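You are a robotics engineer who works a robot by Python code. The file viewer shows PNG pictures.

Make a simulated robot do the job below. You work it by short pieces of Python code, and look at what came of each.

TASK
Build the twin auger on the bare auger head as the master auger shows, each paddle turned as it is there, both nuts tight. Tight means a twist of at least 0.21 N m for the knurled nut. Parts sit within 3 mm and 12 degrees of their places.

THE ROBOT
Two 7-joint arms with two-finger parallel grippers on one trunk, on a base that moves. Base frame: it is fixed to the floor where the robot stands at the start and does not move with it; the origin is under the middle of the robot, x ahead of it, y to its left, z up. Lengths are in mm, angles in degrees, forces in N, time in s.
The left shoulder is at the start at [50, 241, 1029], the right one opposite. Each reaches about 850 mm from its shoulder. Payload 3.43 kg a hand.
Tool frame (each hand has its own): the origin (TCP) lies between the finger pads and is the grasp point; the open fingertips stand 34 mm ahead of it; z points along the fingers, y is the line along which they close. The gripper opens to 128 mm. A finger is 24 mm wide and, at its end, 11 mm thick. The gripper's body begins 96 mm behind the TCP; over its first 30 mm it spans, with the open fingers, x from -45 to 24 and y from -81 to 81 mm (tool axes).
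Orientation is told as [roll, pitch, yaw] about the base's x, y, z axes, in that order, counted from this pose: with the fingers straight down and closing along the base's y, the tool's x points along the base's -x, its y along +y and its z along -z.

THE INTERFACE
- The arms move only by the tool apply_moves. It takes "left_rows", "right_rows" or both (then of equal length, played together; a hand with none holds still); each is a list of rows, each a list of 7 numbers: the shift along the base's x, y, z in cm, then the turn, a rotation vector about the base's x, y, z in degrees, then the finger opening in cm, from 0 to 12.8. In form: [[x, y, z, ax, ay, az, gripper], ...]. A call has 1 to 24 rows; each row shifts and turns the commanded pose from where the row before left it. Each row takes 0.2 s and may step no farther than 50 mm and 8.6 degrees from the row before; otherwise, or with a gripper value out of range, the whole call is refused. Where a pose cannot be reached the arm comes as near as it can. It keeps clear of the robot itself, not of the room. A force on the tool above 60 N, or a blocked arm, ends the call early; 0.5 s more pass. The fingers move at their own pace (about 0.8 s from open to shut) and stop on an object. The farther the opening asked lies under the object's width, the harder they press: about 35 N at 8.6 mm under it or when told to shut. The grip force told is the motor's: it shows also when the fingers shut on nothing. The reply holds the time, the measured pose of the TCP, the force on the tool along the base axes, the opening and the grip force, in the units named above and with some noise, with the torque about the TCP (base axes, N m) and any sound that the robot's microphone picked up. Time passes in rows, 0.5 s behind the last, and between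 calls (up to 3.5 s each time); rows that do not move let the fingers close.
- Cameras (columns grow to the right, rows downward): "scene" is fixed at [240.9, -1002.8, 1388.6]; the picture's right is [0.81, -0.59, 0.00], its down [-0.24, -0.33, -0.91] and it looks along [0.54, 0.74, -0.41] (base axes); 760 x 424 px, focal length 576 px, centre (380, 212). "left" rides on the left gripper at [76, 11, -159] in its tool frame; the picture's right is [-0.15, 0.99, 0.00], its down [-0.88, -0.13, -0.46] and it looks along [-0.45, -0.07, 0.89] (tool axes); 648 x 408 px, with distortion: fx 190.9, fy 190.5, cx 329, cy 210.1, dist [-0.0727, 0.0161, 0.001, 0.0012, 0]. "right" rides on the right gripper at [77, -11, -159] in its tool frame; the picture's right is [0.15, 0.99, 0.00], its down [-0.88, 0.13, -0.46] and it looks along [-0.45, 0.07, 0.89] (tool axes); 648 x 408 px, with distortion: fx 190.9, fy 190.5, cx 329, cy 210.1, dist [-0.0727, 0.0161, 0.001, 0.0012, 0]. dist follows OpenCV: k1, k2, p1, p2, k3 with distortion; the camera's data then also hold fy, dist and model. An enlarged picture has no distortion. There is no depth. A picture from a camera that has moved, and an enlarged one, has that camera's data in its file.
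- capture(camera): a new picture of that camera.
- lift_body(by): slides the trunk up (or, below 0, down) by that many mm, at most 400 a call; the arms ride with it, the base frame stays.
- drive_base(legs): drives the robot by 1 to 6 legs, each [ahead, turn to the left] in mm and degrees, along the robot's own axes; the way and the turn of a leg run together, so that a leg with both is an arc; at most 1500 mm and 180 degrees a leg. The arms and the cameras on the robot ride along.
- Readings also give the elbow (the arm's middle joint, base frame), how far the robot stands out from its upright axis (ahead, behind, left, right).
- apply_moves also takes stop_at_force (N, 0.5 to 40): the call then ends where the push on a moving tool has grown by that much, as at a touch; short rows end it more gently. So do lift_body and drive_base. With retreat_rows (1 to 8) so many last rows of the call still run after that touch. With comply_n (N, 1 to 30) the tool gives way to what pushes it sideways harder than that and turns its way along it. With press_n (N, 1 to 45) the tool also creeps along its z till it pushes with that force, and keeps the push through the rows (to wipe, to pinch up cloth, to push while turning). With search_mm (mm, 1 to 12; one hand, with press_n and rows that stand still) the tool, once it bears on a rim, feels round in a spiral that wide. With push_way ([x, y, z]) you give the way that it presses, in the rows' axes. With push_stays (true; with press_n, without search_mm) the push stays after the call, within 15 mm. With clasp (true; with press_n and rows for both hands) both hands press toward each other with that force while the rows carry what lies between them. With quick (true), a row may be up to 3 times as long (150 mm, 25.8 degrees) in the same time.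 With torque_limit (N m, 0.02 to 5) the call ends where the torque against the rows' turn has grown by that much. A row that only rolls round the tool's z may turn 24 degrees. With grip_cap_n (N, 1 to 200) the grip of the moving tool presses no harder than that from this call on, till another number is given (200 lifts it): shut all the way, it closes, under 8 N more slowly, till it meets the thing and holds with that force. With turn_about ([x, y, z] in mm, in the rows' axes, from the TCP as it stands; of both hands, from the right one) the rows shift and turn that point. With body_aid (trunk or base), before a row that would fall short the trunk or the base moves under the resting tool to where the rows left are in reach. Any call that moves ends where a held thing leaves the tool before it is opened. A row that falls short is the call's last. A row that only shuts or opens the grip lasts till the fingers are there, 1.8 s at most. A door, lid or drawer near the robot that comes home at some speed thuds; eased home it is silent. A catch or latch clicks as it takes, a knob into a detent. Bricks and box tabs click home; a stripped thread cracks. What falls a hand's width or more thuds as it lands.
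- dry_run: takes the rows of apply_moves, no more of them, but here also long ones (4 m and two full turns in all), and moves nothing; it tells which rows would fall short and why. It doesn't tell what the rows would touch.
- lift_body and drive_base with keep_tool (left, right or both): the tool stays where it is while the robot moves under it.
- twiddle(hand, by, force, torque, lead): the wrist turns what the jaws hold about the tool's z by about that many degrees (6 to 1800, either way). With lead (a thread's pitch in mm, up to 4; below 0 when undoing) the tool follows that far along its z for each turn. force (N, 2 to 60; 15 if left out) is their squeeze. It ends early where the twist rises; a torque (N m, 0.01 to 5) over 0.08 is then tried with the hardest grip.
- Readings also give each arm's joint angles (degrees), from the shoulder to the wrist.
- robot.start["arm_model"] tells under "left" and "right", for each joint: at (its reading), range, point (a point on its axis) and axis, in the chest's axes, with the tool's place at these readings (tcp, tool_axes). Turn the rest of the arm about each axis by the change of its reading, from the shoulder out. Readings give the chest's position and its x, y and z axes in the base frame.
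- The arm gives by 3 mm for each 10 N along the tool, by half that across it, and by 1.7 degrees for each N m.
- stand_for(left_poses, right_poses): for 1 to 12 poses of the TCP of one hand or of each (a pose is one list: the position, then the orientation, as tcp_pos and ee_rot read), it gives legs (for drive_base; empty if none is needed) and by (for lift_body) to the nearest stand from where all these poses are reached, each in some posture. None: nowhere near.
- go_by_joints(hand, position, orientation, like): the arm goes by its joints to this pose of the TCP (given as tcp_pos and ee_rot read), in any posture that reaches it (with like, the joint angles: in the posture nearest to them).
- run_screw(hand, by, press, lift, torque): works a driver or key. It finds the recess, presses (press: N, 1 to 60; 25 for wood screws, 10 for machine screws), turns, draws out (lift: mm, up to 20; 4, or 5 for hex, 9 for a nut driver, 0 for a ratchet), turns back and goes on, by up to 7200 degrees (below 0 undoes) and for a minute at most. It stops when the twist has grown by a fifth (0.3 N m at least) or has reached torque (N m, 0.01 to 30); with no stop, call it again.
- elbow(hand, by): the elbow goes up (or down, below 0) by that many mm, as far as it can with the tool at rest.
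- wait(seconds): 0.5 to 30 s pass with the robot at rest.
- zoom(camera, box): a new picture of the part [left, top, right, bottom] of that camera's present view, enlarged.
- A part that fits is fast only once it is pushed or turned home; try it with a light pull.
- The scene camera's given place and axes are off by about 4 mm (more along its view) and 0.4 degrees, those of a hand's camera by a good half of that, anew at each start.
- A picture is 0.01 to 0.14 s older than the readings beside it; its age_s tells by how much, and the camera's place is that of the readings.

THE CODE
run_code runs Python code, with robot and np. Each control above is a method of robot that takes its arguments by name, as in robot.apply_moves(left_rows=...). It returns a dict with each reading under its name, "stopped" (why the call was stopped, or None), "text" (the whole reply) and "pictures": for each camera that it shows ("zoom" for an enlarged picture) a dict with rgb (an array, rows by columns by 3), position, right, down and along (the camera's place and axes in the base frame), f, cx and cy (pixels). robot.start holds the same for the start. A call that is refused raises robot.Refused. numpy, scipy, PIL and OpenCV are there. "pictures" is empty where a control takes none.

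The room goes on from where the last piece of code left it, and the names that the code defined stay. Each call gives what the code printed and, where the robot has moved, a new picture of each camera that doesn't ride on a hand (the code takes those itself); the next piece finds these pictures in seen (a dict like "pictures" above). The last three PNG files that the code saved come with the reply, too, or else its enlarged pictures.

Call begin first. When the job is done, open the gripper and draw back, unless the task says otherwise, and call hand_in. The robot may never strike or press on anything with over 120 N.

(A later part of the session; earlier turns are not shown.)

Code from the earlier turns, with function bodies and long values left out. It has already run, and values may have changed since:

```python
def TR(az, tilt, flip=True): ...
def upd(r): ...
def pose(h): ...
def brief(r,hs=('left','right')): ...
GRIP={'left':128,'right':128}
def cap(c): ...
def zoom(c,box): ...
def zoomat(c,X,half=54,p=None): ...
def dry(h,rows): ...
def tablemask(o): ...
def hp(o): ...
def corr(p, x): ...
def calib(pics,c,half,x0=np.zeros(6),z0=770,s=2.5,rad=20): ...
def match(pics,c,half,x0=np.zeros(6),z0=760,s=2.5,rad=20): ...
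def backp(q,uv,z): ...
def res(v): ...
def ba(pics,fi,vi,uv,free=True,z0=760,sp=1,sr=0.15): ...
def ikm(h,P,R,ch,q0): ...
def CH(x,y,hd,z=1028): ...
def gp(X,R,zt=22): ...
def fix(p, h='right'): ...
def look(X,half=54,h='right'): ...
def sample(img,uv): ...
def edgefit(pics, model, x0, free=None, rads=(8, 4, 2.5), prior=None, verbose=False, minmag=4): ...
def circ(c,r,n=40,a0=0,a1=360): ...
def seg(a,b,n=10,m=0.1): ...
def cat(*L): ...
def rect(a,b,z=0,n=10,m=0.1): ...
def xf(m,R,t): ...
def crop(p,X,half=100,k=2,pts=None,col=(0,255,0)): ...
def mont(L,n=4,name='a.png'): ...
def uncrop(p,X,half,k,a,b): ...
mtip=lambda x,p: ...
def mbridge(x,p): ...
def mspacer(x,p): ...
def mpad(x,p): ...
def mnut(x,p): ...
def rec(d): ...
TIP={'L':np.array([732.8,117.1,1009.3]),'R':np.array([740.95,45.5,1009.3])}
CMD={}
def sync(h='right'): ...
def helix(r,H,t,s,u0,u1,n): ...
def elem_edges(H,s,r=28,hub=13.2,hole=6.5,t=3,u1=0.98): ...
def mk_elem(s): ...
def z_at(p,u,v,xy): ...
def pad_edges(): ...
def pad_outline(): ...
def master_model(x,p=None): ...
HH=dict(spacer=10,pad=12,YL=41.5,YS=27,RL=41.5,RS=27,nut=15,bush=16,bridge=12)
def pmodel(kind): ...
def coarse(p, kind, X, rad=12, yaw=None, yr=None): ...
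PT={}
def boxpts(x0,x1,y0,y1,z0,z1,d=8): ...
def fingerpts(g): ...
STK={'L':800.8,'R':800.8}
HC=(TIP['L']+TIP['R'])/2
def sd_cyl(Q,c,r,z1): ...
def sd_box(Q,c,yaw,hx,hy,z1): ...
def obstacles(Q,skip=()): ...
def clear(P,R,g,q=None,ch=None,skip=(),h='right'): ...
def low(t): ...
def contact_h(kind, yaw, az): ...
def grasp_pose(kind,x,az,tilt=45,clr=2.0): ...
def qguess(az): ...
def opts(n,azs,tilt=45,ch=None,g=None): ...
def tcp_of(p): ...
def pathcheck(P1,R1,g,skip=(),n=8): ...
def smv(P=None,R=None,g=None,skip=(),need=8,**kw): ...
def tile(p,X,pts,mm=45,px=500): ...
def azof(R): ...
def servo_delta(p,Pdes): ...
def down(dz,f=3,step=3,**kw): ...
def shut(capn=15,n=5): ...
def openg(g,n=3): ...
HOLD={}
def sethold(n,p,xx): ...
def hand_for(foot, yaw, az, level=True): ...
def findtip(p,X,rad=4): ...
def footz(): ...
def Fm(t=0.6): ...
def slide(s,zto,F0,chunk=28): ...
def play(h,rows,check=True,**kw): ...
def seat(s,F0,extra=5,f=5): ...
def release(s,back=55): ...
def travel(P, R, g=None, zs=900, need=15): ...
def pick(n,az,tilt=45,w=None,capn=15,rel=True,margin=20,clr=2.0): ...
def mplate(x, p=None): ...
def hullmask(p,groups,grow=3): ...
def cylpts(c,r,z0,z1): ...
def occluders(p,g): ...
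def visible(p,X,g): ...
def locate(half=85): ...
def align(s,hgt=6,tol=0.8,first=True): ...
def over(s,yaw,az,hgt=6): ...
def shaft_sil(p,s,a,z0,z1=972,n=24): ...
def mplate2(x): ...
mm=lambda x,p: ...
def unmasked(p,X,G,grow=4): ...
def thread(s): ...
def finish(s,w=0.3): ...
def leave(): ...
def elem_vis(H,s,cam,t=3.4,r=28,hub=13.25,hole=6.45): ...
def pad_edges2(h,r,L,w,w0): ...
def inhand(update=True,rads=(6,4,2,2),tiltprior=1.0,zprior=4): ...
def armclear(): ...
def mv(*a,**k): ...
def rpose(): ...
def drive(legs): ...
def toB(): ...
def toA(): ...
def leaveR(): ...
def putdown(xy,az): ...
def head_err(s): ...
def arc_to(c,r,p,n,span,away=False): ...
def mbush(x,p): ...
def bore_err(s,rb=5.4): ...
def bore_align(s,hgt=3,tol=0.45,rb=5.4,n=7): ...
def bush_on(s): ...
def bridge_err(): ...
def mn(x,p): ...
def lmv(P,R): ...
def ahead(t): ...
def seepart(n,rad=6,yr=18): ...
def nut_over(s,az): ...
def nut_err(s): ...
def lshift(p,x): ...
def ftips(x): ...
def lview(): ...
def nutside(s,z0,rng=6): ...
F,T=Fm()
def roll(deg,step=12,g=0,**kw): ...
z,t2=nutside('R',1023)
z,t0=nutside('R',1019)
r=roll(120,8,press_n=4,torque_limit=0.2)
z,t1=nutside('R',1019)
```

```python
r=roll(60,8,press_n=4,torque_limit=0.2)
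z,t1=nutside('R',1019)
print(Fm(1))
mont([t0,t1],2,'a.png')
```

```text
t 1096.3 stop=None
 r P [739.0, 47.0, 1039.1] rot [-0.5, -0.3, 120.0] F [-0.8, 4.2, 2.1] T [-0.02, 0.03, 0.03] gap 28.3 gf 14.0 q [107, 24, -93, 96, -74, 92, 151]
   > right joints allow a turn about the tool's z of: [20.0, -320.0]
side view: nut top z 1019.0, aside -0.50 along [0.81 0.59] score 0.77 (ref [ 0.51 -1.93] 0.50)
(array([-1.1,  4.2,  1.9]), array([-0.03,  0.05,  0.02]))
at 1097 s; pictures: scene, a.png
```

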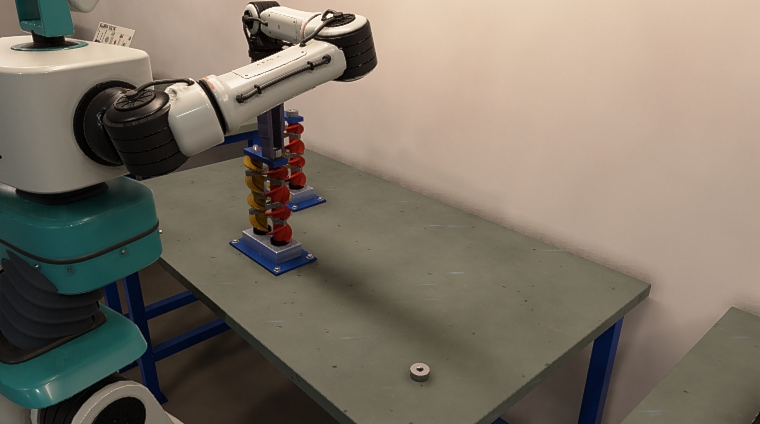

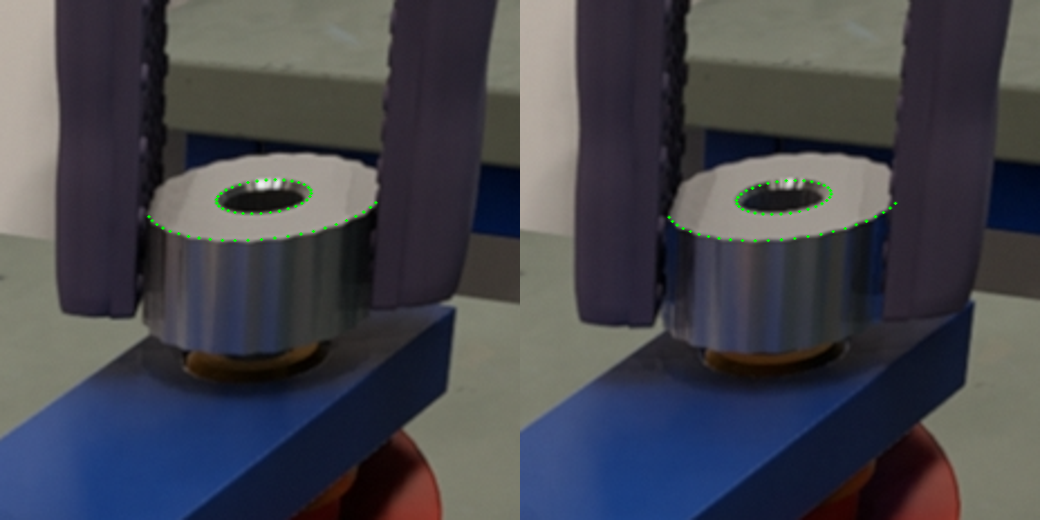

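```python
r=openg(42,4); sync(); HOLD.clear()
AXR=np.array([740.3,45.2])
r=mv(np.r_[AXR,1043.5],TR(-60,0),step=2); brief(r,['right'])
r=play('right',[[0,0,0,0,0,20,4.2]]*9); sync(); 
r=mv(np.r_[AXR,1043.5],TR(120,0),step=2); brief(r,['right'])
z,t1=nutside('R',1019)
r=upd(robot.twiddle(hand='right',by=540,force=12,lead=1.5)); print(r['text']); sync(); GRIP['right']=r['right_finger_gap']
z,t2=nutside('R',1017)
mont([t1,t2],2,'a.png')
```

```text
t 1099.8 stop=None
 r P [741.8, 45.3, 1042.2] rot [-0.1, 0.3, 120.2] F [0.0, -0.6, -0.8] T [-0.01, 0.0, 0.01] gap 42.5 gf 0.0 q [108, 24, -93, 95, -74, 92, 151]
t 1102.7 stop=None
 r P [740.2, 44.9, 1042.5] rot [0.4, 0.0, -59.9] F [0.8, 0.2, -0.3] T [-0.02, -0.01, -0.05] gap 42.5 gf 0.1 q [99, 24, -82, 96, -81, 100, -27]
side view: nut top z 1019.2, aside -0.25 along [0.81 0.59] score 0.78 (ref [ 0.44 -1.95] 0.48)
t: 1133.2
left_tcp_pos: [631.9, 269.5, 1010.0]
left_ee_rot: [0.1, 69.9, 140.3]
left_contact_force: [-0.5, 1.1, 0.0]
left_mean force: [-0.12, 0.22, 0.12]
left_wrist_torque: [-0.01, -0.01, 0.02]
left_finger_gap: 127.8
left_gripper_force: 0.0
left_joint angles: [107.5, 88.1, -125.5, 129.7, -34.0, 17.0, -72.3]
left_elbow: [188.4, 508.7, 1168.5]
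right_tcp_pos: [740.2, 45.6, 1041.4]
right_ee_rot: [-0.1, 0.2, 119.1]
right_contact_force: [-0.4, 0.1, -0.4]
right_mean force: [-0.03, 0.07, -0.1]
right_wrist_torque: [0.03, 0.01, -0.01]
right_finger_gap: 44.2
right_gripper_force: 0.0
right_joint angles: [99.3, 23.5, -82.9, 95.3, -80.6, 100.1, 153.9]
right_elbow: [735.9, -249.9, 1223.0]
trunk travel left (down, up): [-346.0, 55.0]
robot x, y, heading: [294.6, -38.9, 20.2]
stands out: [511.0, 280.0, 614.0, 407.0]
chest position: [300.9, -38.5, 1171.7]
chest axes: [[0.9402, 0.3406, 0.0], [-0.3406, 0.9402, 0.0], [0.0, 0.0, 1.0]]
fingers rolled: 540.0
strokes: 4
side view: nut top z 1016.8, aside -0.50 along [0.81 0.59] score 0.79 (ref [ 0.5  -1.93] 0.50)
at 1133 s; pictures: scene, a.png
```

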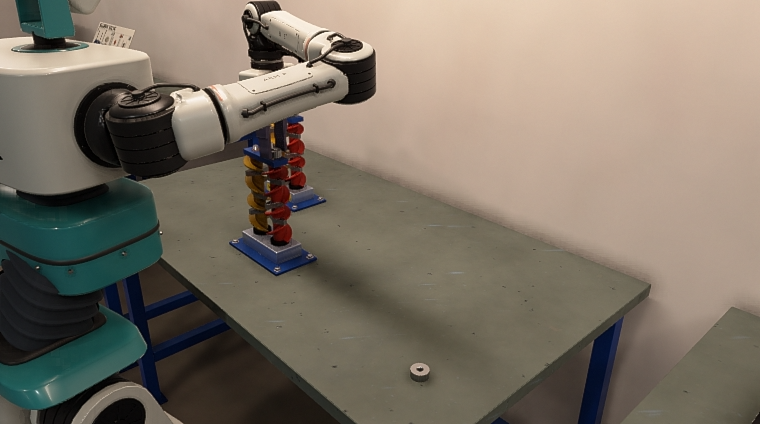

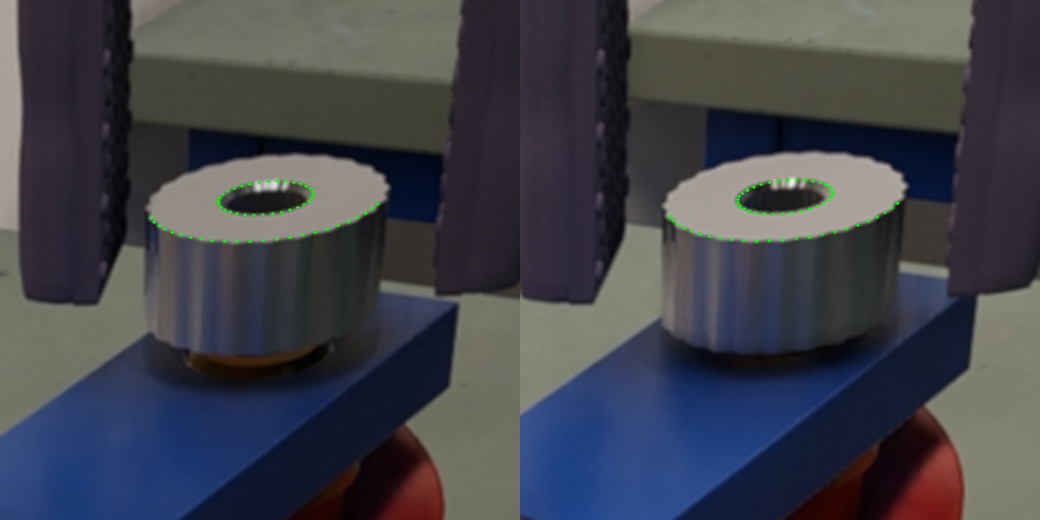

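```python
def extra(r):
    for l in r['text'].split('\n'):
        if not l.startswith(('left_','right_','t:','trunk','robot x','stands','chest')): print('   >',l)
pb=cap('left'); sb=cap('scene')
r=upd(robot.twiddle(hand='right',by=900,force=12,lead=1.5,torque=0.32)); brief(r,['right']); extra(r); sync(); GRIP['right']=r['right_finger_gap']
z,t3=nutside('R',1015)
pa=cap('left')
mont([t2,t3],2,'a.png')
from PIL import Image
Image.fromarray(np.vstack([pb['rgb'],pa['rgb']])).save('b.png')
```

```text
t 1190.5 stop=the twist at the wrist rose to the torque asked for
 r P [740.1, 45.8, 1039.5] rot [0.1, -0.4, 153.4] F [0.1, 0.3, 0.0] T [0.01, 0.01, 0.01] gap 43.8 gf 0.2 q [95, 23, -77, 95, -84, 104, 120]
   > fingers rolled: 673.0
   > strokes: 6
   > stopped: the twist at the wrist rose to the torque asked for
side view: nut top z 1013.4, aside -0.25 along [0.81 0.58] score 0.77 (ref [ 0.57 -2.45] 0.53)
at 1191 s; pictures: scene, a.png, b.png
```

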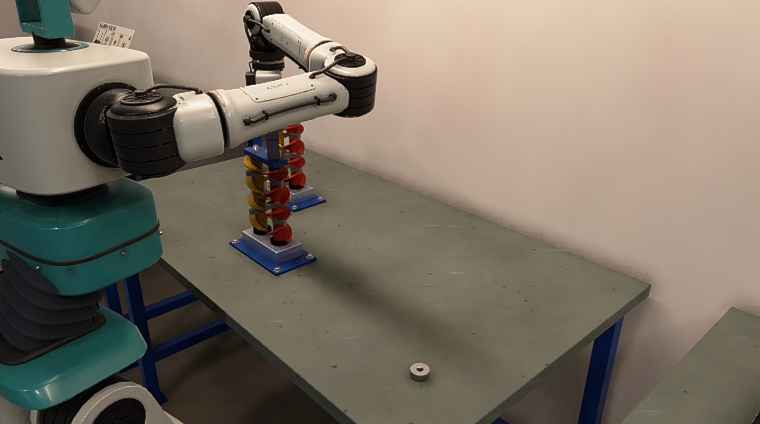

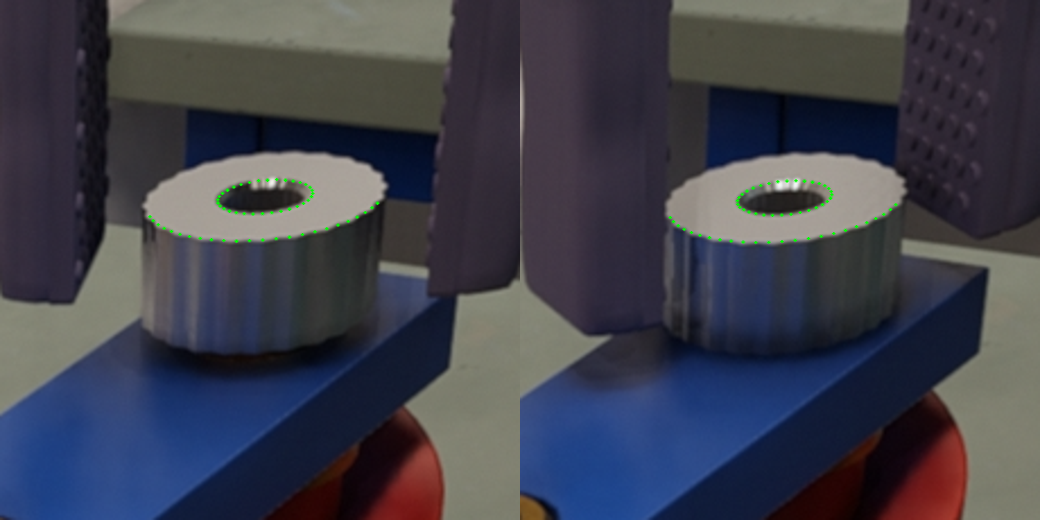

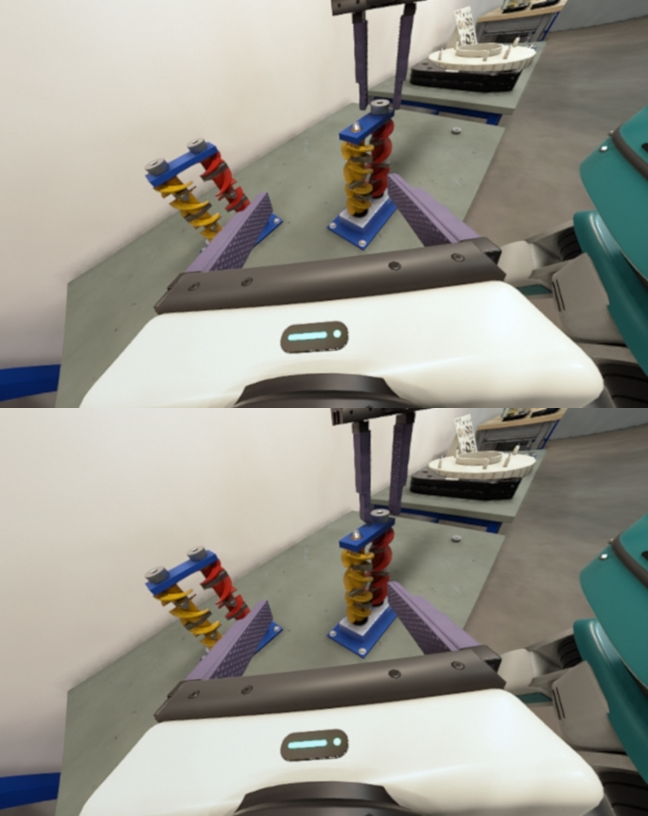

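```python
def tq(n=4):
    T=[]
    for i in range(n):
        r=upd(robot.wait(seconds=0.5)); T.append(r['right_wrist_torque'][2])
    return np.mean(T),r['right_ee_rot'][2],r['right_mean force']
def prove(target=0.30,maxn=14):
    b=tq(4); print('open',b)
    r=shut(35); print('grip',r['right_finger_gap'],r['right_gripper_force']); print('held',tq(3))
    tot=0
    for i in range(maxn):
        s=0.6
        r=play('right',[[0,0,0,0,0,-s,0]],check=False); tot+=s
        t=tq(3); print('%.1f deg: Tz %.3f yaw %.1f'%(tot,t[0]-b[0],t[1]),t[2])
        if t[0]-b[0]>target or r['stopped']: break
    print('again',tq(4)[0]-b[0])
prove()
```

```text
open (np.float64(0.01), 153.4, [-0.4, -0.13, -0.13])
grip 29.0 35.2
held (np.float64(0.05000000000000001), 153.4, [-0.12, -0.43, -0.08])
0.6 deg: Tz 0.250 yaw 153.4 [0.46, 0.03, -0.18]
1.2 deg: Tz 0.543 yaw 153.3 [0.8, 0.02, 0.09]
again 0.51
at 1202 s; pictures: scene
```

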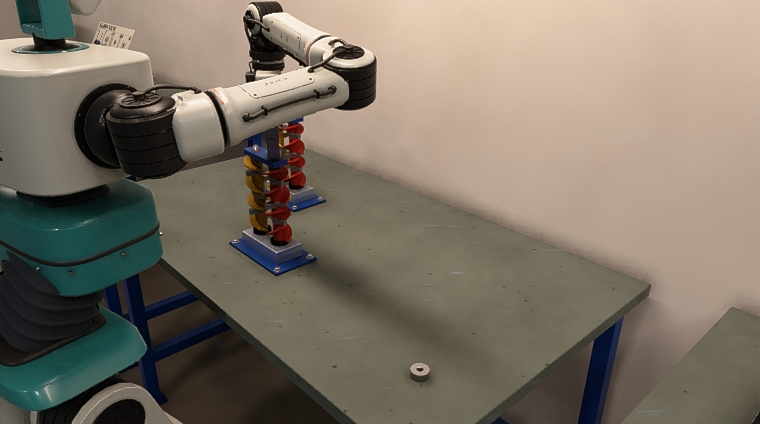

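```python
r=openg(46,4); sync(); brief(r,['right'])
r=mv(CMD['right'][0]+[0,0,45],step=8); 
print(azof(CMD['right'][1]))
print(STK, {k:v for k,v in PT.items()})
```

```text
t 1203.0 stop=None
 r P [740.1, 45.8, 1039.5] rot [0.1, -0.5, 152.1] F [-0.7, -0.6, 0.1] T [-0.01, -0.05, 0.01] gap 45.8 gf 0.0 q [98, 24, -81, 95, -81, 101, 121]
-27.899127345564153
{'L': 982.0, 'R': 982.0} {'nut2': ['nut', array([ 740.55, -445.66,  774.5 ,    0.  ])], 'bridgeon': ['bridge', array([ 736.88,   81.3 , 1000.  ,   96.5 ])]}
at 1205 s; pictures: scene
```

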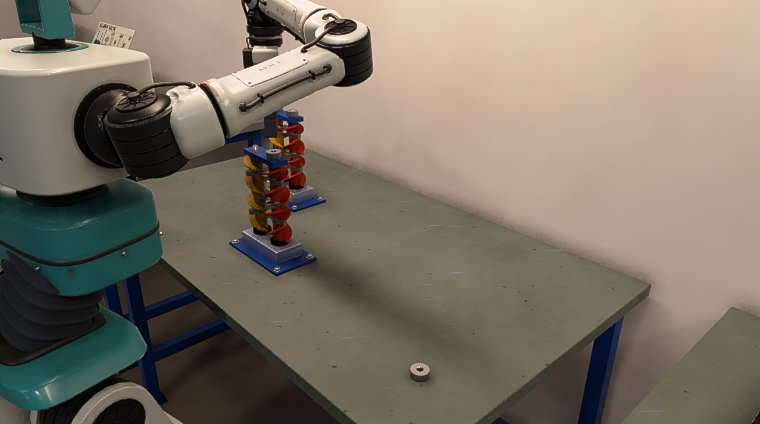

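```python
r=smv(np.r_[CMD['right'][0][:2],1095],TR(60,0)); brief(r,['right'])
r=smv([800,-160,1100],TR(60,0)); brief(r,['right'])
pick('nut2',az=55,tilt=0,w=31.5,margin=14,clr=4.5,capn=15)
print(HOLD)
```

```text
t 1208.0 stop=None
 r P [741.6, 44.2, 1095.7] rot [-0.1, -0.2, -120.0] F [0.9, -0.4, 0.5] T [0.03, 0.06, -0.02] gap 45.8 gf 0.0 q [108, 22, -84, 91, -73, 102, 31]
t 1210.1 stop=None
 r P [801.6, -160.1, 1099.8] rot [-0.3, 0.0, -120.1] F [0.2, 0.8, 0.3] T [-0.01, -0.01, 0.01] gap 45.8 gf 0.1 q [111, 56, -88, 102, -74, 107, 9]
Traceback (most recent call last):
  File "code40", line 17, in smv
    return mv(P,R,g,**kw)
  File "code67", line 11, in mv
    r=_mv(*a,**k); c=armclear()
  File "code35", line 8, in mv
    r=play(h,rows_to(P0,Ra,P,R,GRIP[h],step,astep),**kw)
  File "code47", line 19, in play
    if not t.startswith('every row is in reach'): raise RuntimeError('DRY: '+t)
                                                  ^^^^^^^^^^^^^^^^^^^^^^^^^^^^^
RuntimeError: DRY: right hand would fall short: row 7, 8, 9, 10 (row 7: joint 1, 6 at its end (1 is at the shoulder); short by 5.0 mm and 0.0 degrees; another posture of the arm reaches the last pose; with body_aid the robot looks for a place from which the rows are in reach)
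at 1210 s; pictures: scene
```

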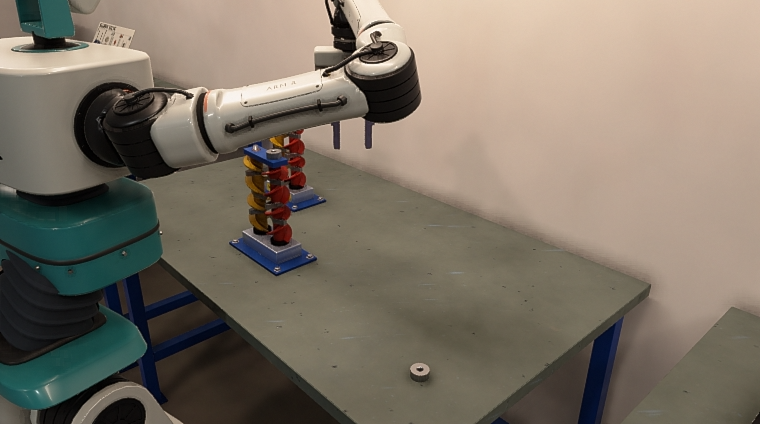

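```python
r=smv([790,-260,950],TR(58,0)); brief(r,['right'])
pick('nut2',az=55,tilt=0,w=31.5,margin=14,clr=4.5,capn=15)
print(HOLD)
```

```text
t 1211.9 stop=None
 r P [792.2, -258.6, 950.9] rot [-0.1, 0.0, -121.9] F [0.2, 0.4, 0.2] T [0.02, 0.0, -0.02] gap 45.8 gf 0.0 q [95, 78, -93, 114, -88, 91, -1]
far from command [4.85 1.06 2.3 ]
nut2 seen [ 741.38 -443.69  774.5     0.  ] shift [0.83 1.97 0.   0.  ] score 0.88 0.54
nut2 seen [ 741.53 -443.16  774.5     0.  ] shift [0.14 0.53 0.   0.  ] score 0.91 0.35
nut2 seen [ 741.02 -443.29  774.5     0.  ] shift [-0.5  -0.13  0.    0.  ] score 0.91 0.35
left to go [-0.8  -0.46 -0.35]
grip 29.8 13.5 [-0.1, 0.3, -0.5]
nut2 seen [ 741.73 -444.76  774.5     0.  ] shift [ 0.7  -1.48  0.    0.  ] score 0.87 0.38
in hand: change [ 0.   -0.03 -0.01  0.   -0.11 -0.01] q 0.36 lean [0.04 0.01]
weight [-0.7  0.  -0.4] gap 29.8
{'name': 'nut2', 'kind': 'nut', 't': array([-0.85,  0.77, 23.86]), 'R': array([[ 0.57,  0.82, -0.  ],
       [ 0.82, -0.57,  0.  ],
       [ 0.  , -0.  , -1.  ]])}
at 1224 s; pictures: scene, a.png
```

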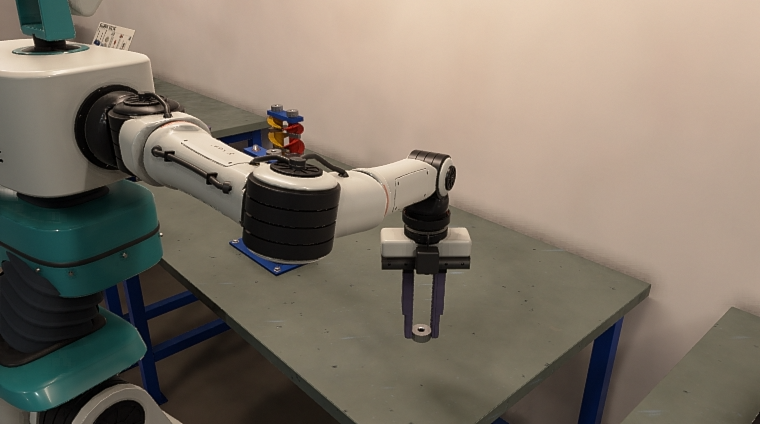

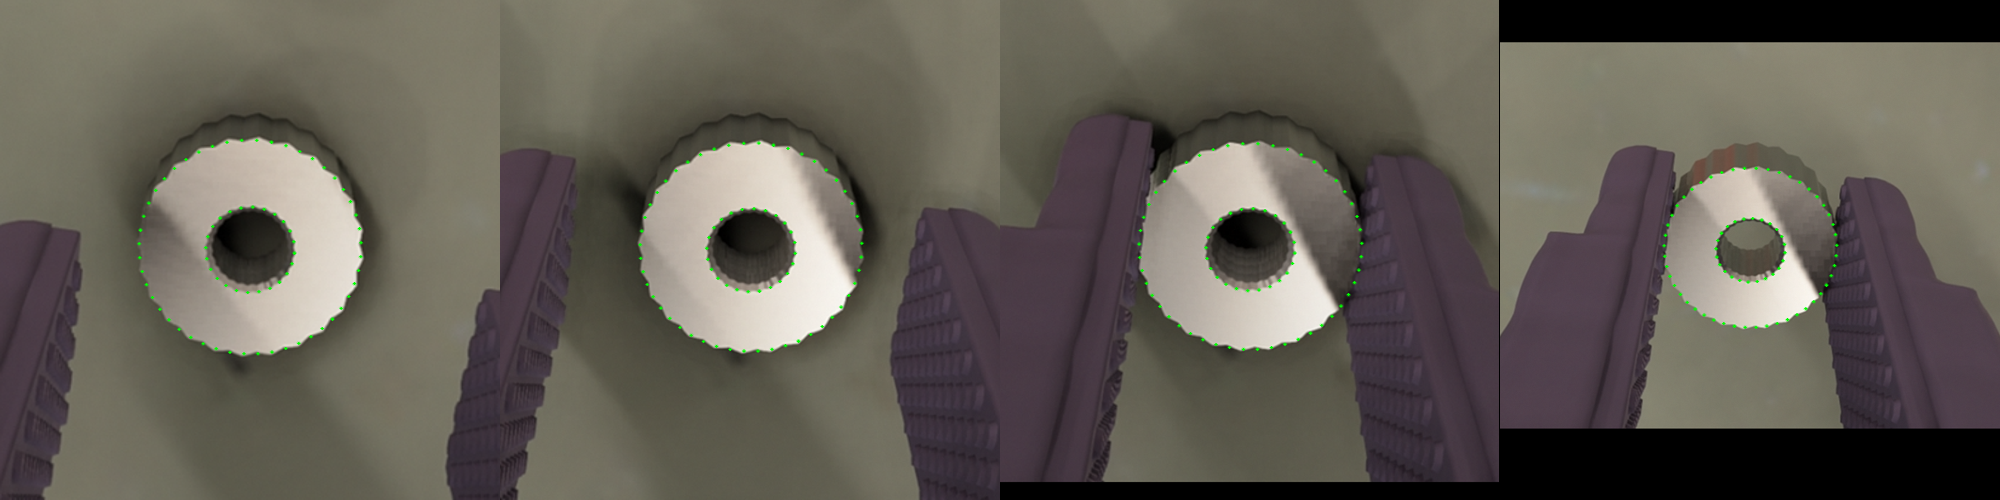

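```python
HOLD['R']=np.diag([1.,-1,-1]); P,R=CMD['right']
smv(np.r_[P[:2],950],TR(55,0)); smv([790,-260,960],TR(58,0)); smv([820,-130,1085],TR(90,0))
R=TR(125,0); f=HOLD['t']+[0,0,HH['nut']]; P=TIP['L']+[0,0,40]-R@f; print(P)
r=smv(P,R); brief(r,['right'])
r=smv(P-[0,0,30],step=8,need=4); brief(r,['right'])
z,t1=nutside('L',1009.3+10+14.5)
e,im,q=head_err('L')
mont([t1,im],2,'a.png')
```

```text
[ 731.68  117.35 1087.66]
t 1230.5 stop=None
 r P [733.7, 118.1, 1087.3] rot [0.1, 0.2, -55.1] F [-0.3, -0.9, -0.3] T [0.08, 0.0, 0.02] gap 29.8 gf 13.7 q [106, 9, -84, 78, -76, 102, -34]
t 1231.6 stop=None
 r P [733.0, 117.8, 1058.3] rot [0.1, 0.3, -55.3] F [1.3, -0.1, -0.6] T [0.0, 0.0, -0.01] gap 29.8 gf 13.6 q [103, 10, -85, 81, -78, 99, -33]
side view: nut top z 1034.2, aside 1.50 along [0.74 0.67] score 0.77 (ref [ 0.58 -2.53] 0.53)
foot-tip [1.31 0.57 9.99] (off [-0.52  0.82  0.35] q 0.97) [122, 10, 0] yaw 124.7 lean [ 0.07 -0.24]
at 1232 s; pictures: scene, a.png
```

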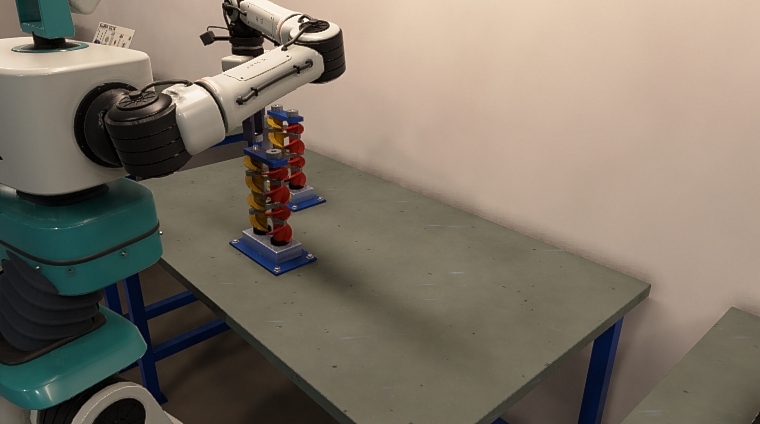

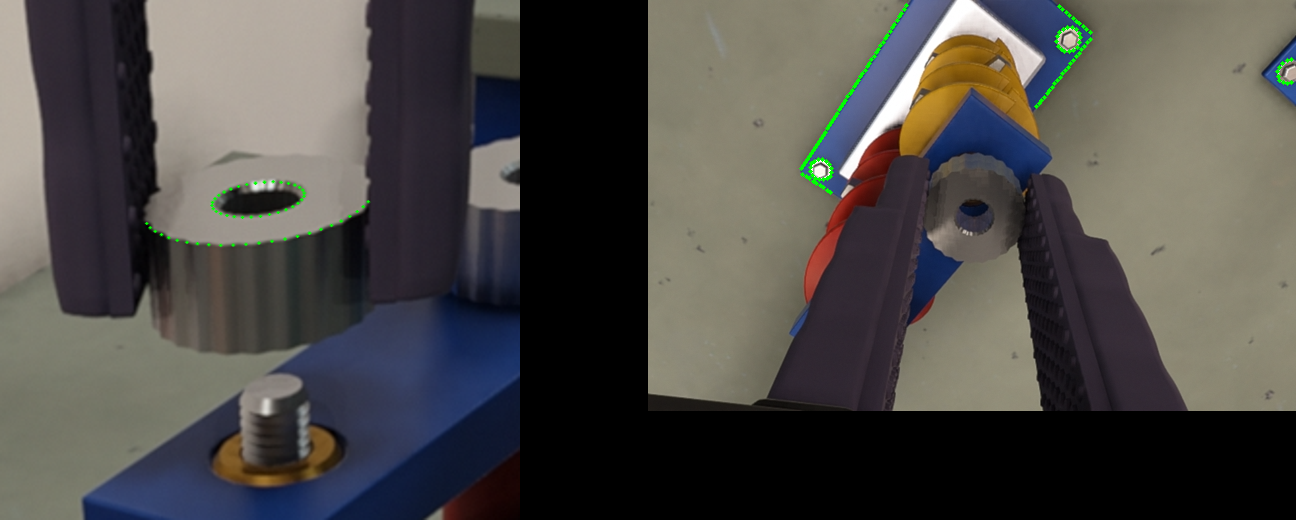

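```python
r=mv(CMD['right'][0]-[1.3,0.7,7.5],step=2,stop_at_force=3); brief(r,['right'])
z,t1=nutside('L',1009.3+2.5+14.5)
e,im,q=head_err('L')
mont([t1,im],2,'a.png')
```

```text
t 1232.9 stop=None
 r P [731.9, 118.3, 1048.9] rot [0.1, 0.3, -55.3] F [-0.2, -0.5, -0.7] T [0.02, -0.02, -0.01] gap 29.8 gf 13.4 q [102, 10, -86, 82, -79, 98, -33]
side view: nut top z 1025.5, aside 0.50 along [0.74 0.68] score 0.78 (ref [ 0.58 -2.43] 0.47)
foot-tip [ 0.56 -0.32  1.36] (off [-0.6   1.31  0.39] q 0.99) [127, 8, 0] yaw 124.7 lean [ 0.06 -0.25]
at 1233 s; pictures: scene, a.png
```

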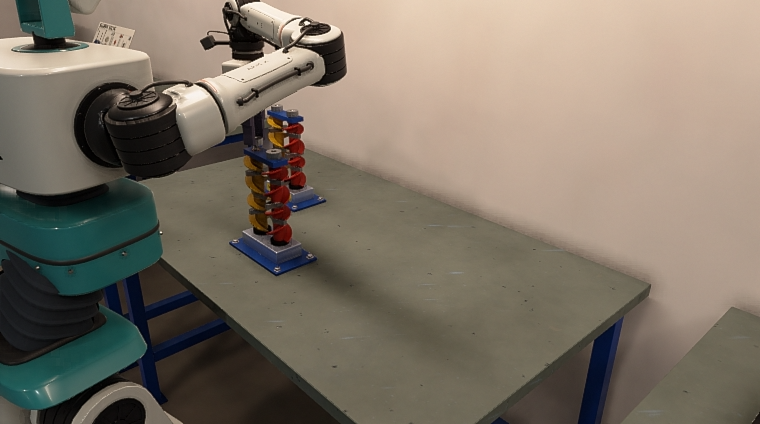

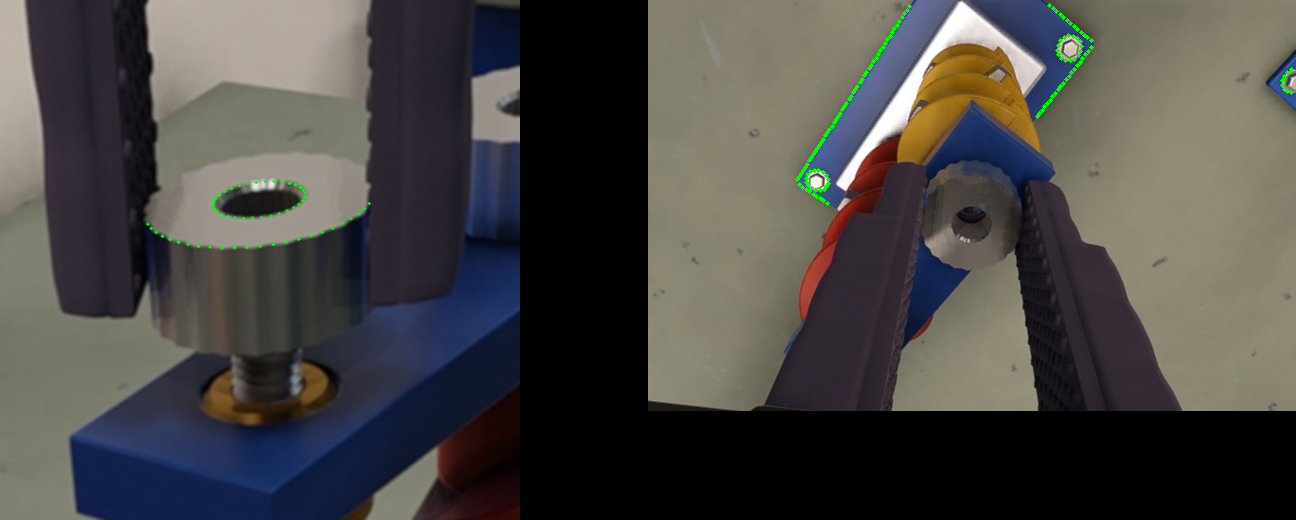

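```python
r=mv(CMD['right'][0]+[-0.5,0.0,-0.3],step=1)
r=down(7,f=3,step=1); brief(r,['right']); print(CMD['right'][0], Fm(1))
z,t1=nutside('L',1021)
mont([t1],1,'a.png')
```

```text
t 1235.4 stop=stopped in row 7 (right hand): the force on the tool changed by as much as was asked; the commanded pose now lies on the row's line, as far along as the tool got
 r P [732.7, 118.0, 1043.0] rot [0.3, 0.2, -55.2] F [1.7, 2.0, 0.9] T [0.06, -0.12, -0.04] gap 29.8 gf 13.2 q [102, 11, -86, 82, -79, 97, -32]
[ 732.7  118.  1043. ] (array([2.9, 1.2, 0.2]), array([ 0.09, -0.09,  0.  ]))
side view: nut top z 1018.8, aside 0.25 along [0.74 0.68] score 0.78 (ref [ 0.38 -0.38] 0.55)
at 1236 s; pictures: scene, a.png
```

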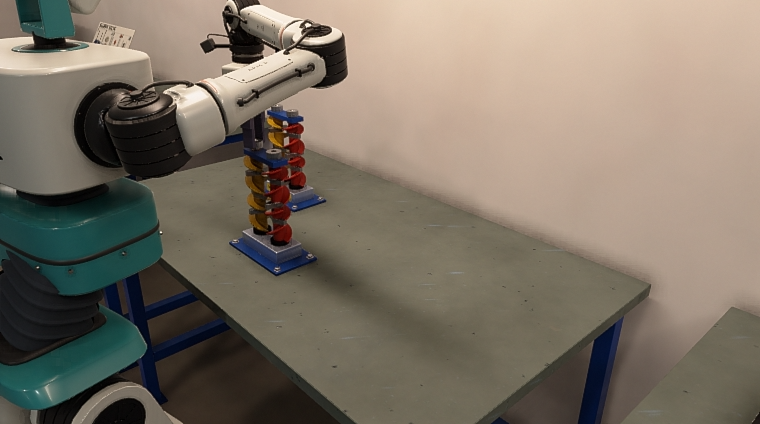

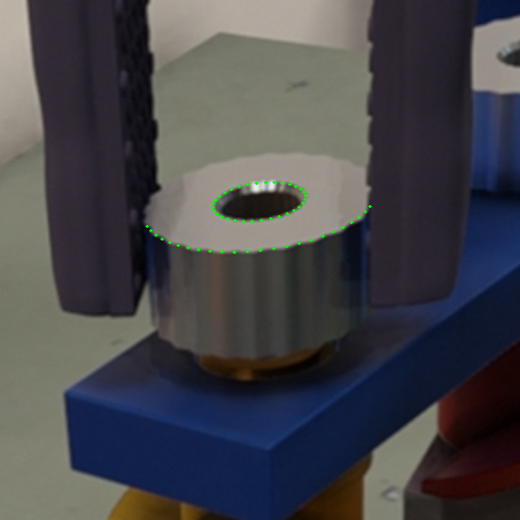

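```python
r=roll(180,8,press_n=4,torque_limit=0.2)
z,t2=nutside('L',1018)
print(Fm(1))
mont([t1,t2],2,'a.png')
```

```text
t 1241.4 stop=None
 r P [732.5, 116.2, 1042.1] rot [-0.4, 0.3, 124.9] F [2.9, 1.0, 2.0] T [0.06, -0.06, 0.04] gap 29.1 gf 12.4 q [110, 10, -97, 82, -70, 89, 146]
   > right joints allow a turn about the tool's z of: [30.0, -320.0]
side view: nut top z 1018.0, aside 0.00 along [0.74 0.68] score 0.75 (ref [ 0.55 -0.5 ] 0.47)
(array([2.9, 0.3, 2.1]), array([ 0.02, -0.04,  0.02]))
at 1242 s; pictures: scene, a.png
```

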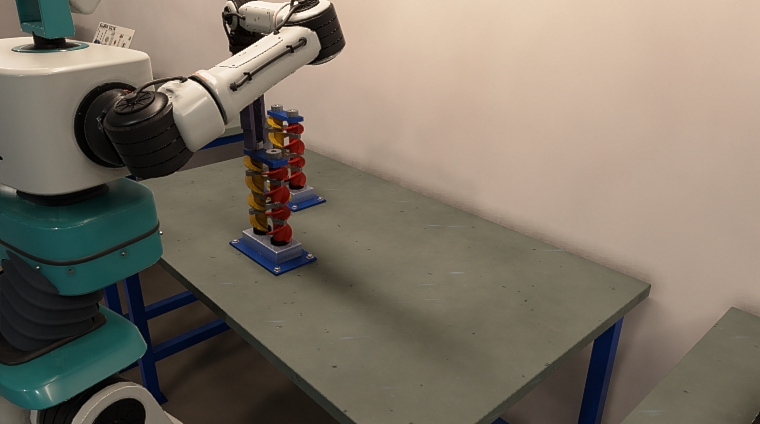

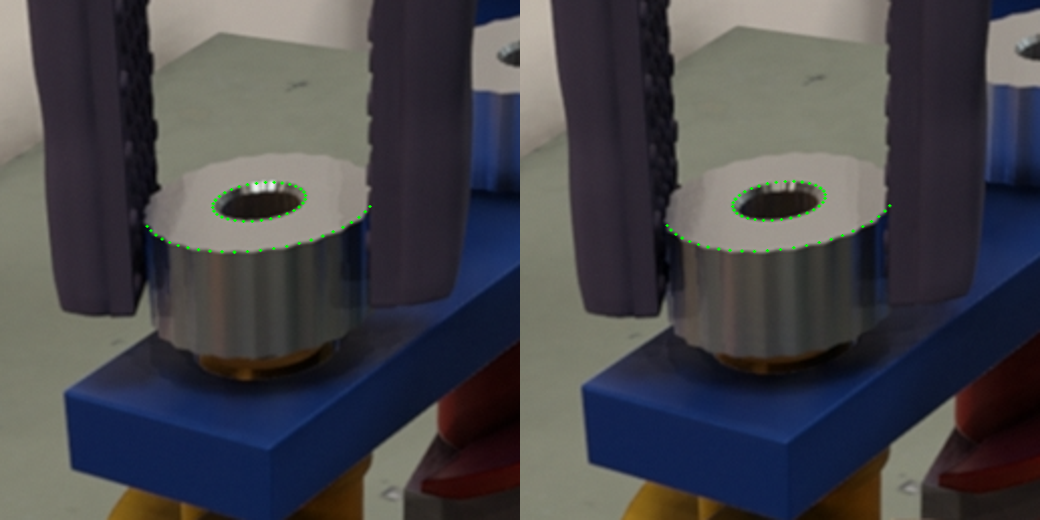

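```python
r=openg(42,4); sync(); HOLD.clear()
AXL=np.array([732.6,117.1])
r=play('right',[[0,0,0,0,0,20,4.2]]*9); sync()
r=mv(np.r_[AXL,1042.5],TR(125,0),step=2); brief(r,['right'])
z,t1=nutside('L',1018)
r=upd(robot.twiddle(hand='right',by=540,force=12,lead=1.5)); brief(r,['right']); extra(r); sync(); GRIP['right']=r['right_finger_gap']
z,t2=nutside('L',1016)
mont([t1,t2],2,'a.png')
```

```text
t 1247.2 stop=None
 r P [731.8, 116.3, 1043.0] rot [0.0, -0.2, -55.0] F [-0.8, 0.0, -0.4] T [0.01, 0.01, 0.02] gap 42.1 gf 0.0 q [100, 10, -85, 82, -81, 99, -32]
side view: nut top z 1018.0, aside 0.00 along [0.74 0.68] score 0.79 (ref [ 0.3  -0.24] 0.50)
t 1277.3 stop=None
 r P [732.7, 117.0, 1038.1] rot [0.2, 0.0, 124.7] F [-0.9, 0.2, 0.5] T [0.04, 0.05, 0.01] gap 45.3 gf 0.0 q [105, 10, -91, 82, -76, 94, 147]
   > fingers rolled: 540.0
   > strokes: 4
side view: nut top z 1015.6, aside 0.00 along [0.74 0.68] score 0.77 (ref [ 0.39 -0.45] 0.52)
at 1277 s; pictures: scene, a.png
```

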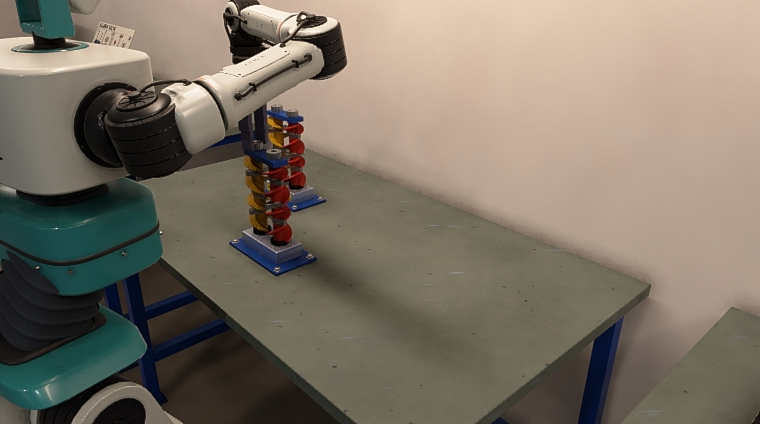

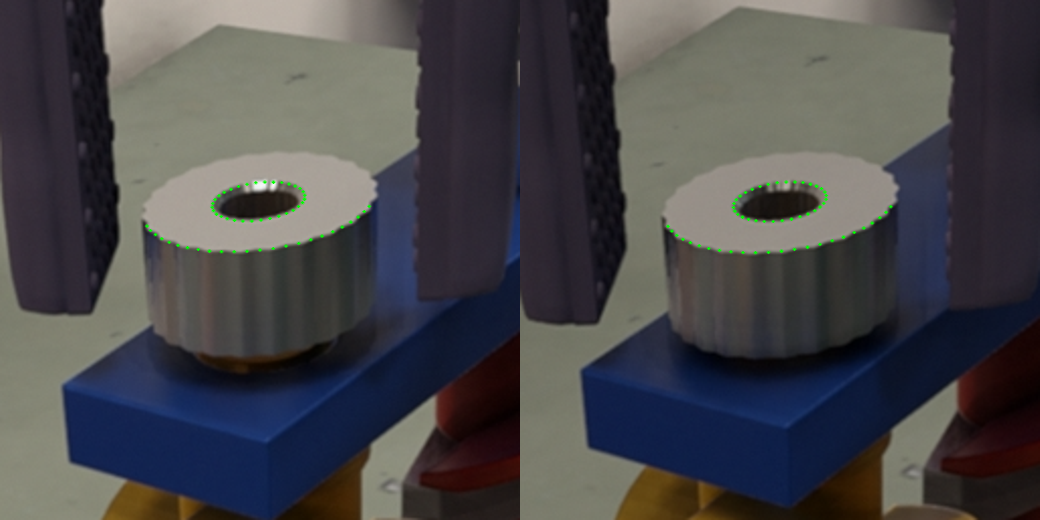

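```python
r=mv(CMD['right'][0]+[0,0,1.5],step=2)
r=upd(robot.twiddle(hand='right',by=900,force=12,lead=1.5,torque=0.32)); brief(r,['right']); extra(r); sync(); GRIP['right']=r['right_finger_gap']
z,t3=nutside('L',1014)
mont([t2,t3],2,'a.png')
```

```text
t 1345.1 stop=the twist at the wrist rose to the torque asked for
 r P [732.4, 117.1, 1038.0] rot [-0.3, 0.1, -154.5] F [-1.1, 0.5, 0.2] T [0.0, 0.0, 0.0] gap 44.2 gf 0.1 q [100, 11, -85, 83, -80, 98, 67]
   > fingers rolled: 823.0
   > strokes: 7
   > stopped: the twist at the wrist rose to the torque asked for
side view: nut top z 1013.4, aside -0.25 along [0.74 0.68] score 0.09 (ref [0.45 0.26] 0.65)
at 1345 s; pictures: scene, a.png
```

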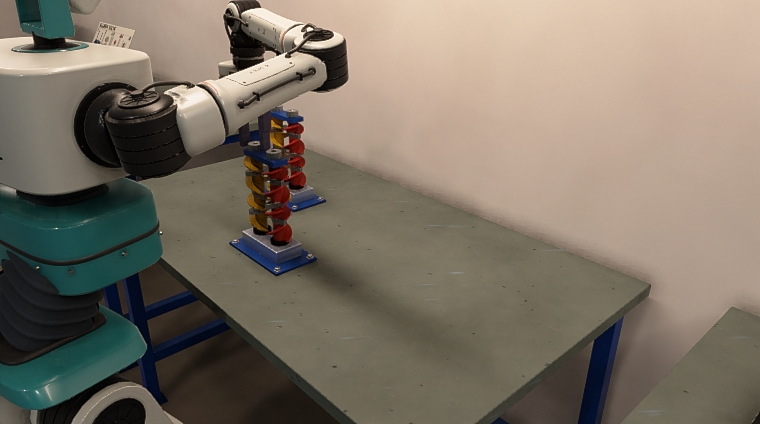

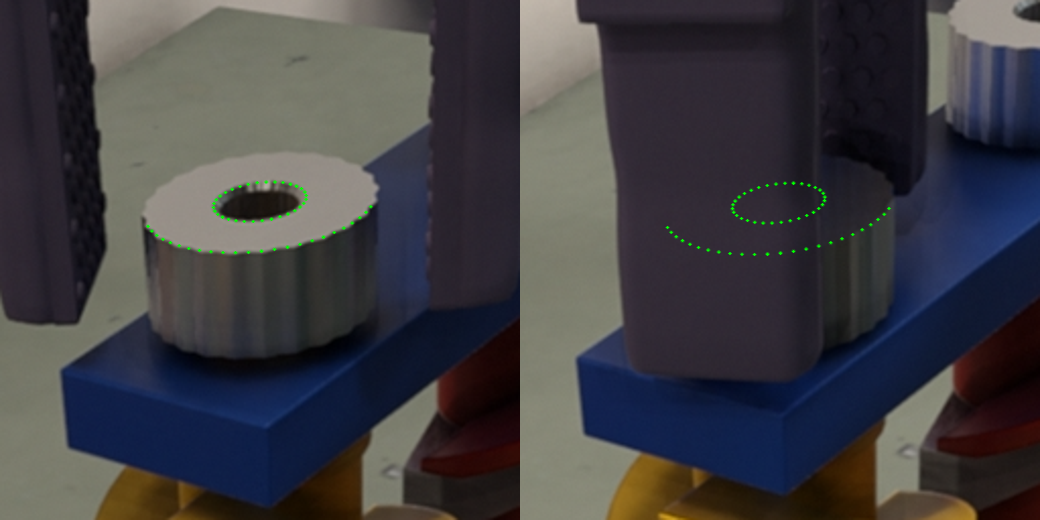

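```python
def prove(target=0.30,maxn=16,s=0.35):
    b=tq(4); print('open',b)
    r=shut(35); print('grip',r['right_finger_gap'],r['right_gripper_force']); print('held',tq(3))
    tot=0
    for i in range(maxn):
        r=play('right',[[0,0,0,0,0,-s,0]],check=False); tot+=s
        t=tq(3); print('%.2f deg: Tz %.3f yaw %.1f'%(tot,t[0]-b[0],t[1]),t[2])
        if t[0]-b[0]>target or r['stopped']: break
    print('again',tq(5)[0]-b[0])
prove()
r=openg(46,4); sync()
r=mv(CMD['right'][0]+[0,0,50],step=8); brief(r,['right'])
z,t1=nutside('L',1014); z,t2=nutside('R',1014)
mont([t1,t2],2,'a.png')
```

```text
open (np.float64(0.0025), -154.5, [0.06, 0.12, -0.07])
grip 27.8 34.7
held (np.float64(0.0), -154.5, [0.4, 0.35, 0.43])
0.35 deg: Tz 0.021 yaw -154.5 [-0.03, 0.16, 0.46]
0.70 deg: Tz 0.128 yaw -154.8 [0.36, -0.1, 0.4]
1.05 deg: Tz 0.268 yaw -154.8 [-0.16, 0.23, 0.07]
1.40 deg: Tz 0.541 yaw -155.0 [0.26, -0.2, -0.07]
again 0.5175000000000001
t 1363.5 stop=None
 r P [729.4, 115.4, 1087.9] rot [-0.3, 0.0, -155.7] F [0.1, 0.2, 0.4] T [0.01, -0.01, -0.01] gap 46.1 gf 0.0 q [105, 10, -82, 79, -77, 102, 68]
side view: nut top z 1013.6, aside -0.25 along [0.73 0.68] score 0.76 (ref [0.06 0.63] 0.42)
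side view: nut top z 1013.8, aside 0.00 along [0.81 0.59] score 0.72 (ref [0.09 0.6 ] 0.42)
at 1364 s; pictures: scene, a.png
```

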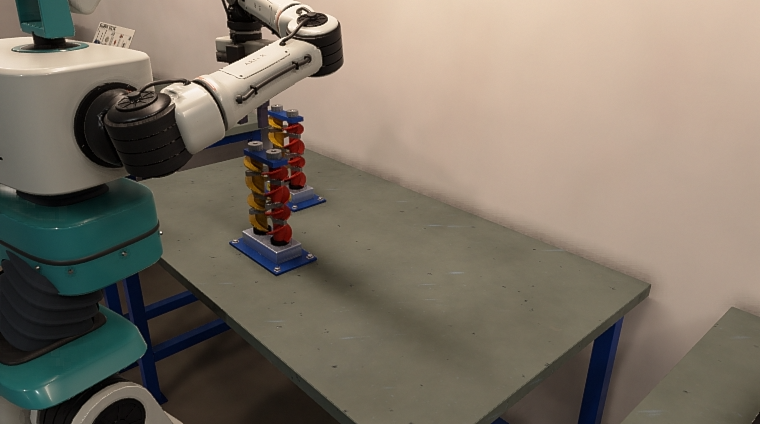

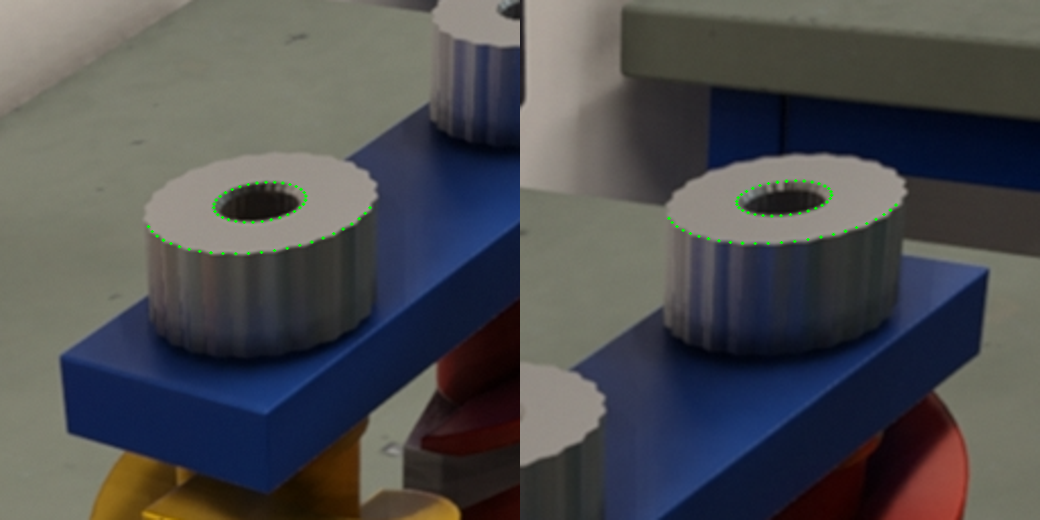

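```python
smv(np.r_[CMD['right'][0][:2],1098],TR(45,0)); smv([800,-160,1095],TR(58,0)); r=smv([770,-300,980],TR(58,0)); 
r=upd(robot.apply_moves(right_rows=[[0,0,0,0,0,0,10.0]]*5,grip_cap_n=200)); GRIP['right']=100; sync(); brief(r)
cap('scene'); cap('left')
a=zoomat('scene',np.r_[HC[:2],895],80); b=zoomat('scene',[927,355,895],65)
c=zoomat('left',np.r_[HC[:2],895],85); d=zoomat('left',[927,355,895],75)
from PIL import Image
def S(p,h=700):
    im=Image.fromarray(p['rgb']); return np.array(im.resize((int(im.width*h/im.height),h),Image.LANCZOS))
Image.fromarray(np.hstack([S(a),S(b)])).save('a.png'); Image.fromarray(np.hstack([S(c),S(d)])).save('b.png')
```

```text
t 1371.1 stop=None
 l P [632.4, 270.1, 1010.3] rot [-0.1, 69.9, 140.4] F [-0.4, -1.0, 0.5] T [-0.02, -0.03, -0.02] gap 127.8 gf 0.0 q [108, 88, -126, 130, -34, 17, -72]
 r P [771.0, -299.9, 979.0] rot [-0.1, 0.3, -122.0] F [0.5, 1.4, 0.0] T [0.04, 0.01, 0.02] gap 99.5 gf 0.0 q [97, 86, -89, 118, -86, 96, -6]
at 1371 s; pictures: scene
```

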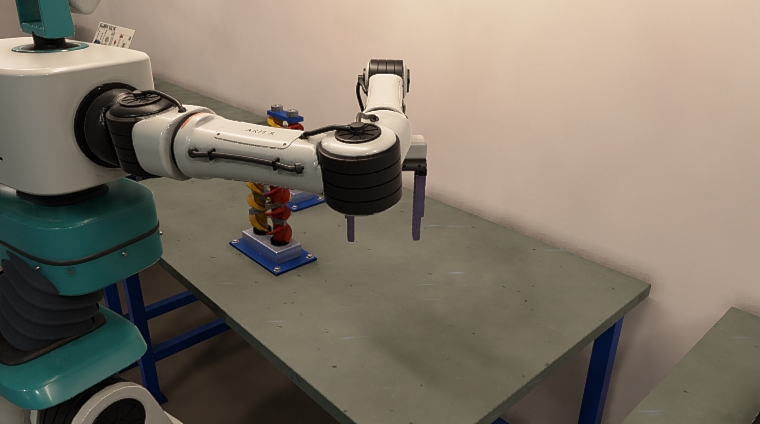

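```python
import os
print([(f,os.path.getsize(f)) for f in ['a.png','b.png']])
Image.fromarray(np.hstack([S(c,450),S(d,450)])).save('c.png')
```

```text
[('a.png', 1544609), ('b.png', 1319149)]
at 1371 s; pictures: c.png
```

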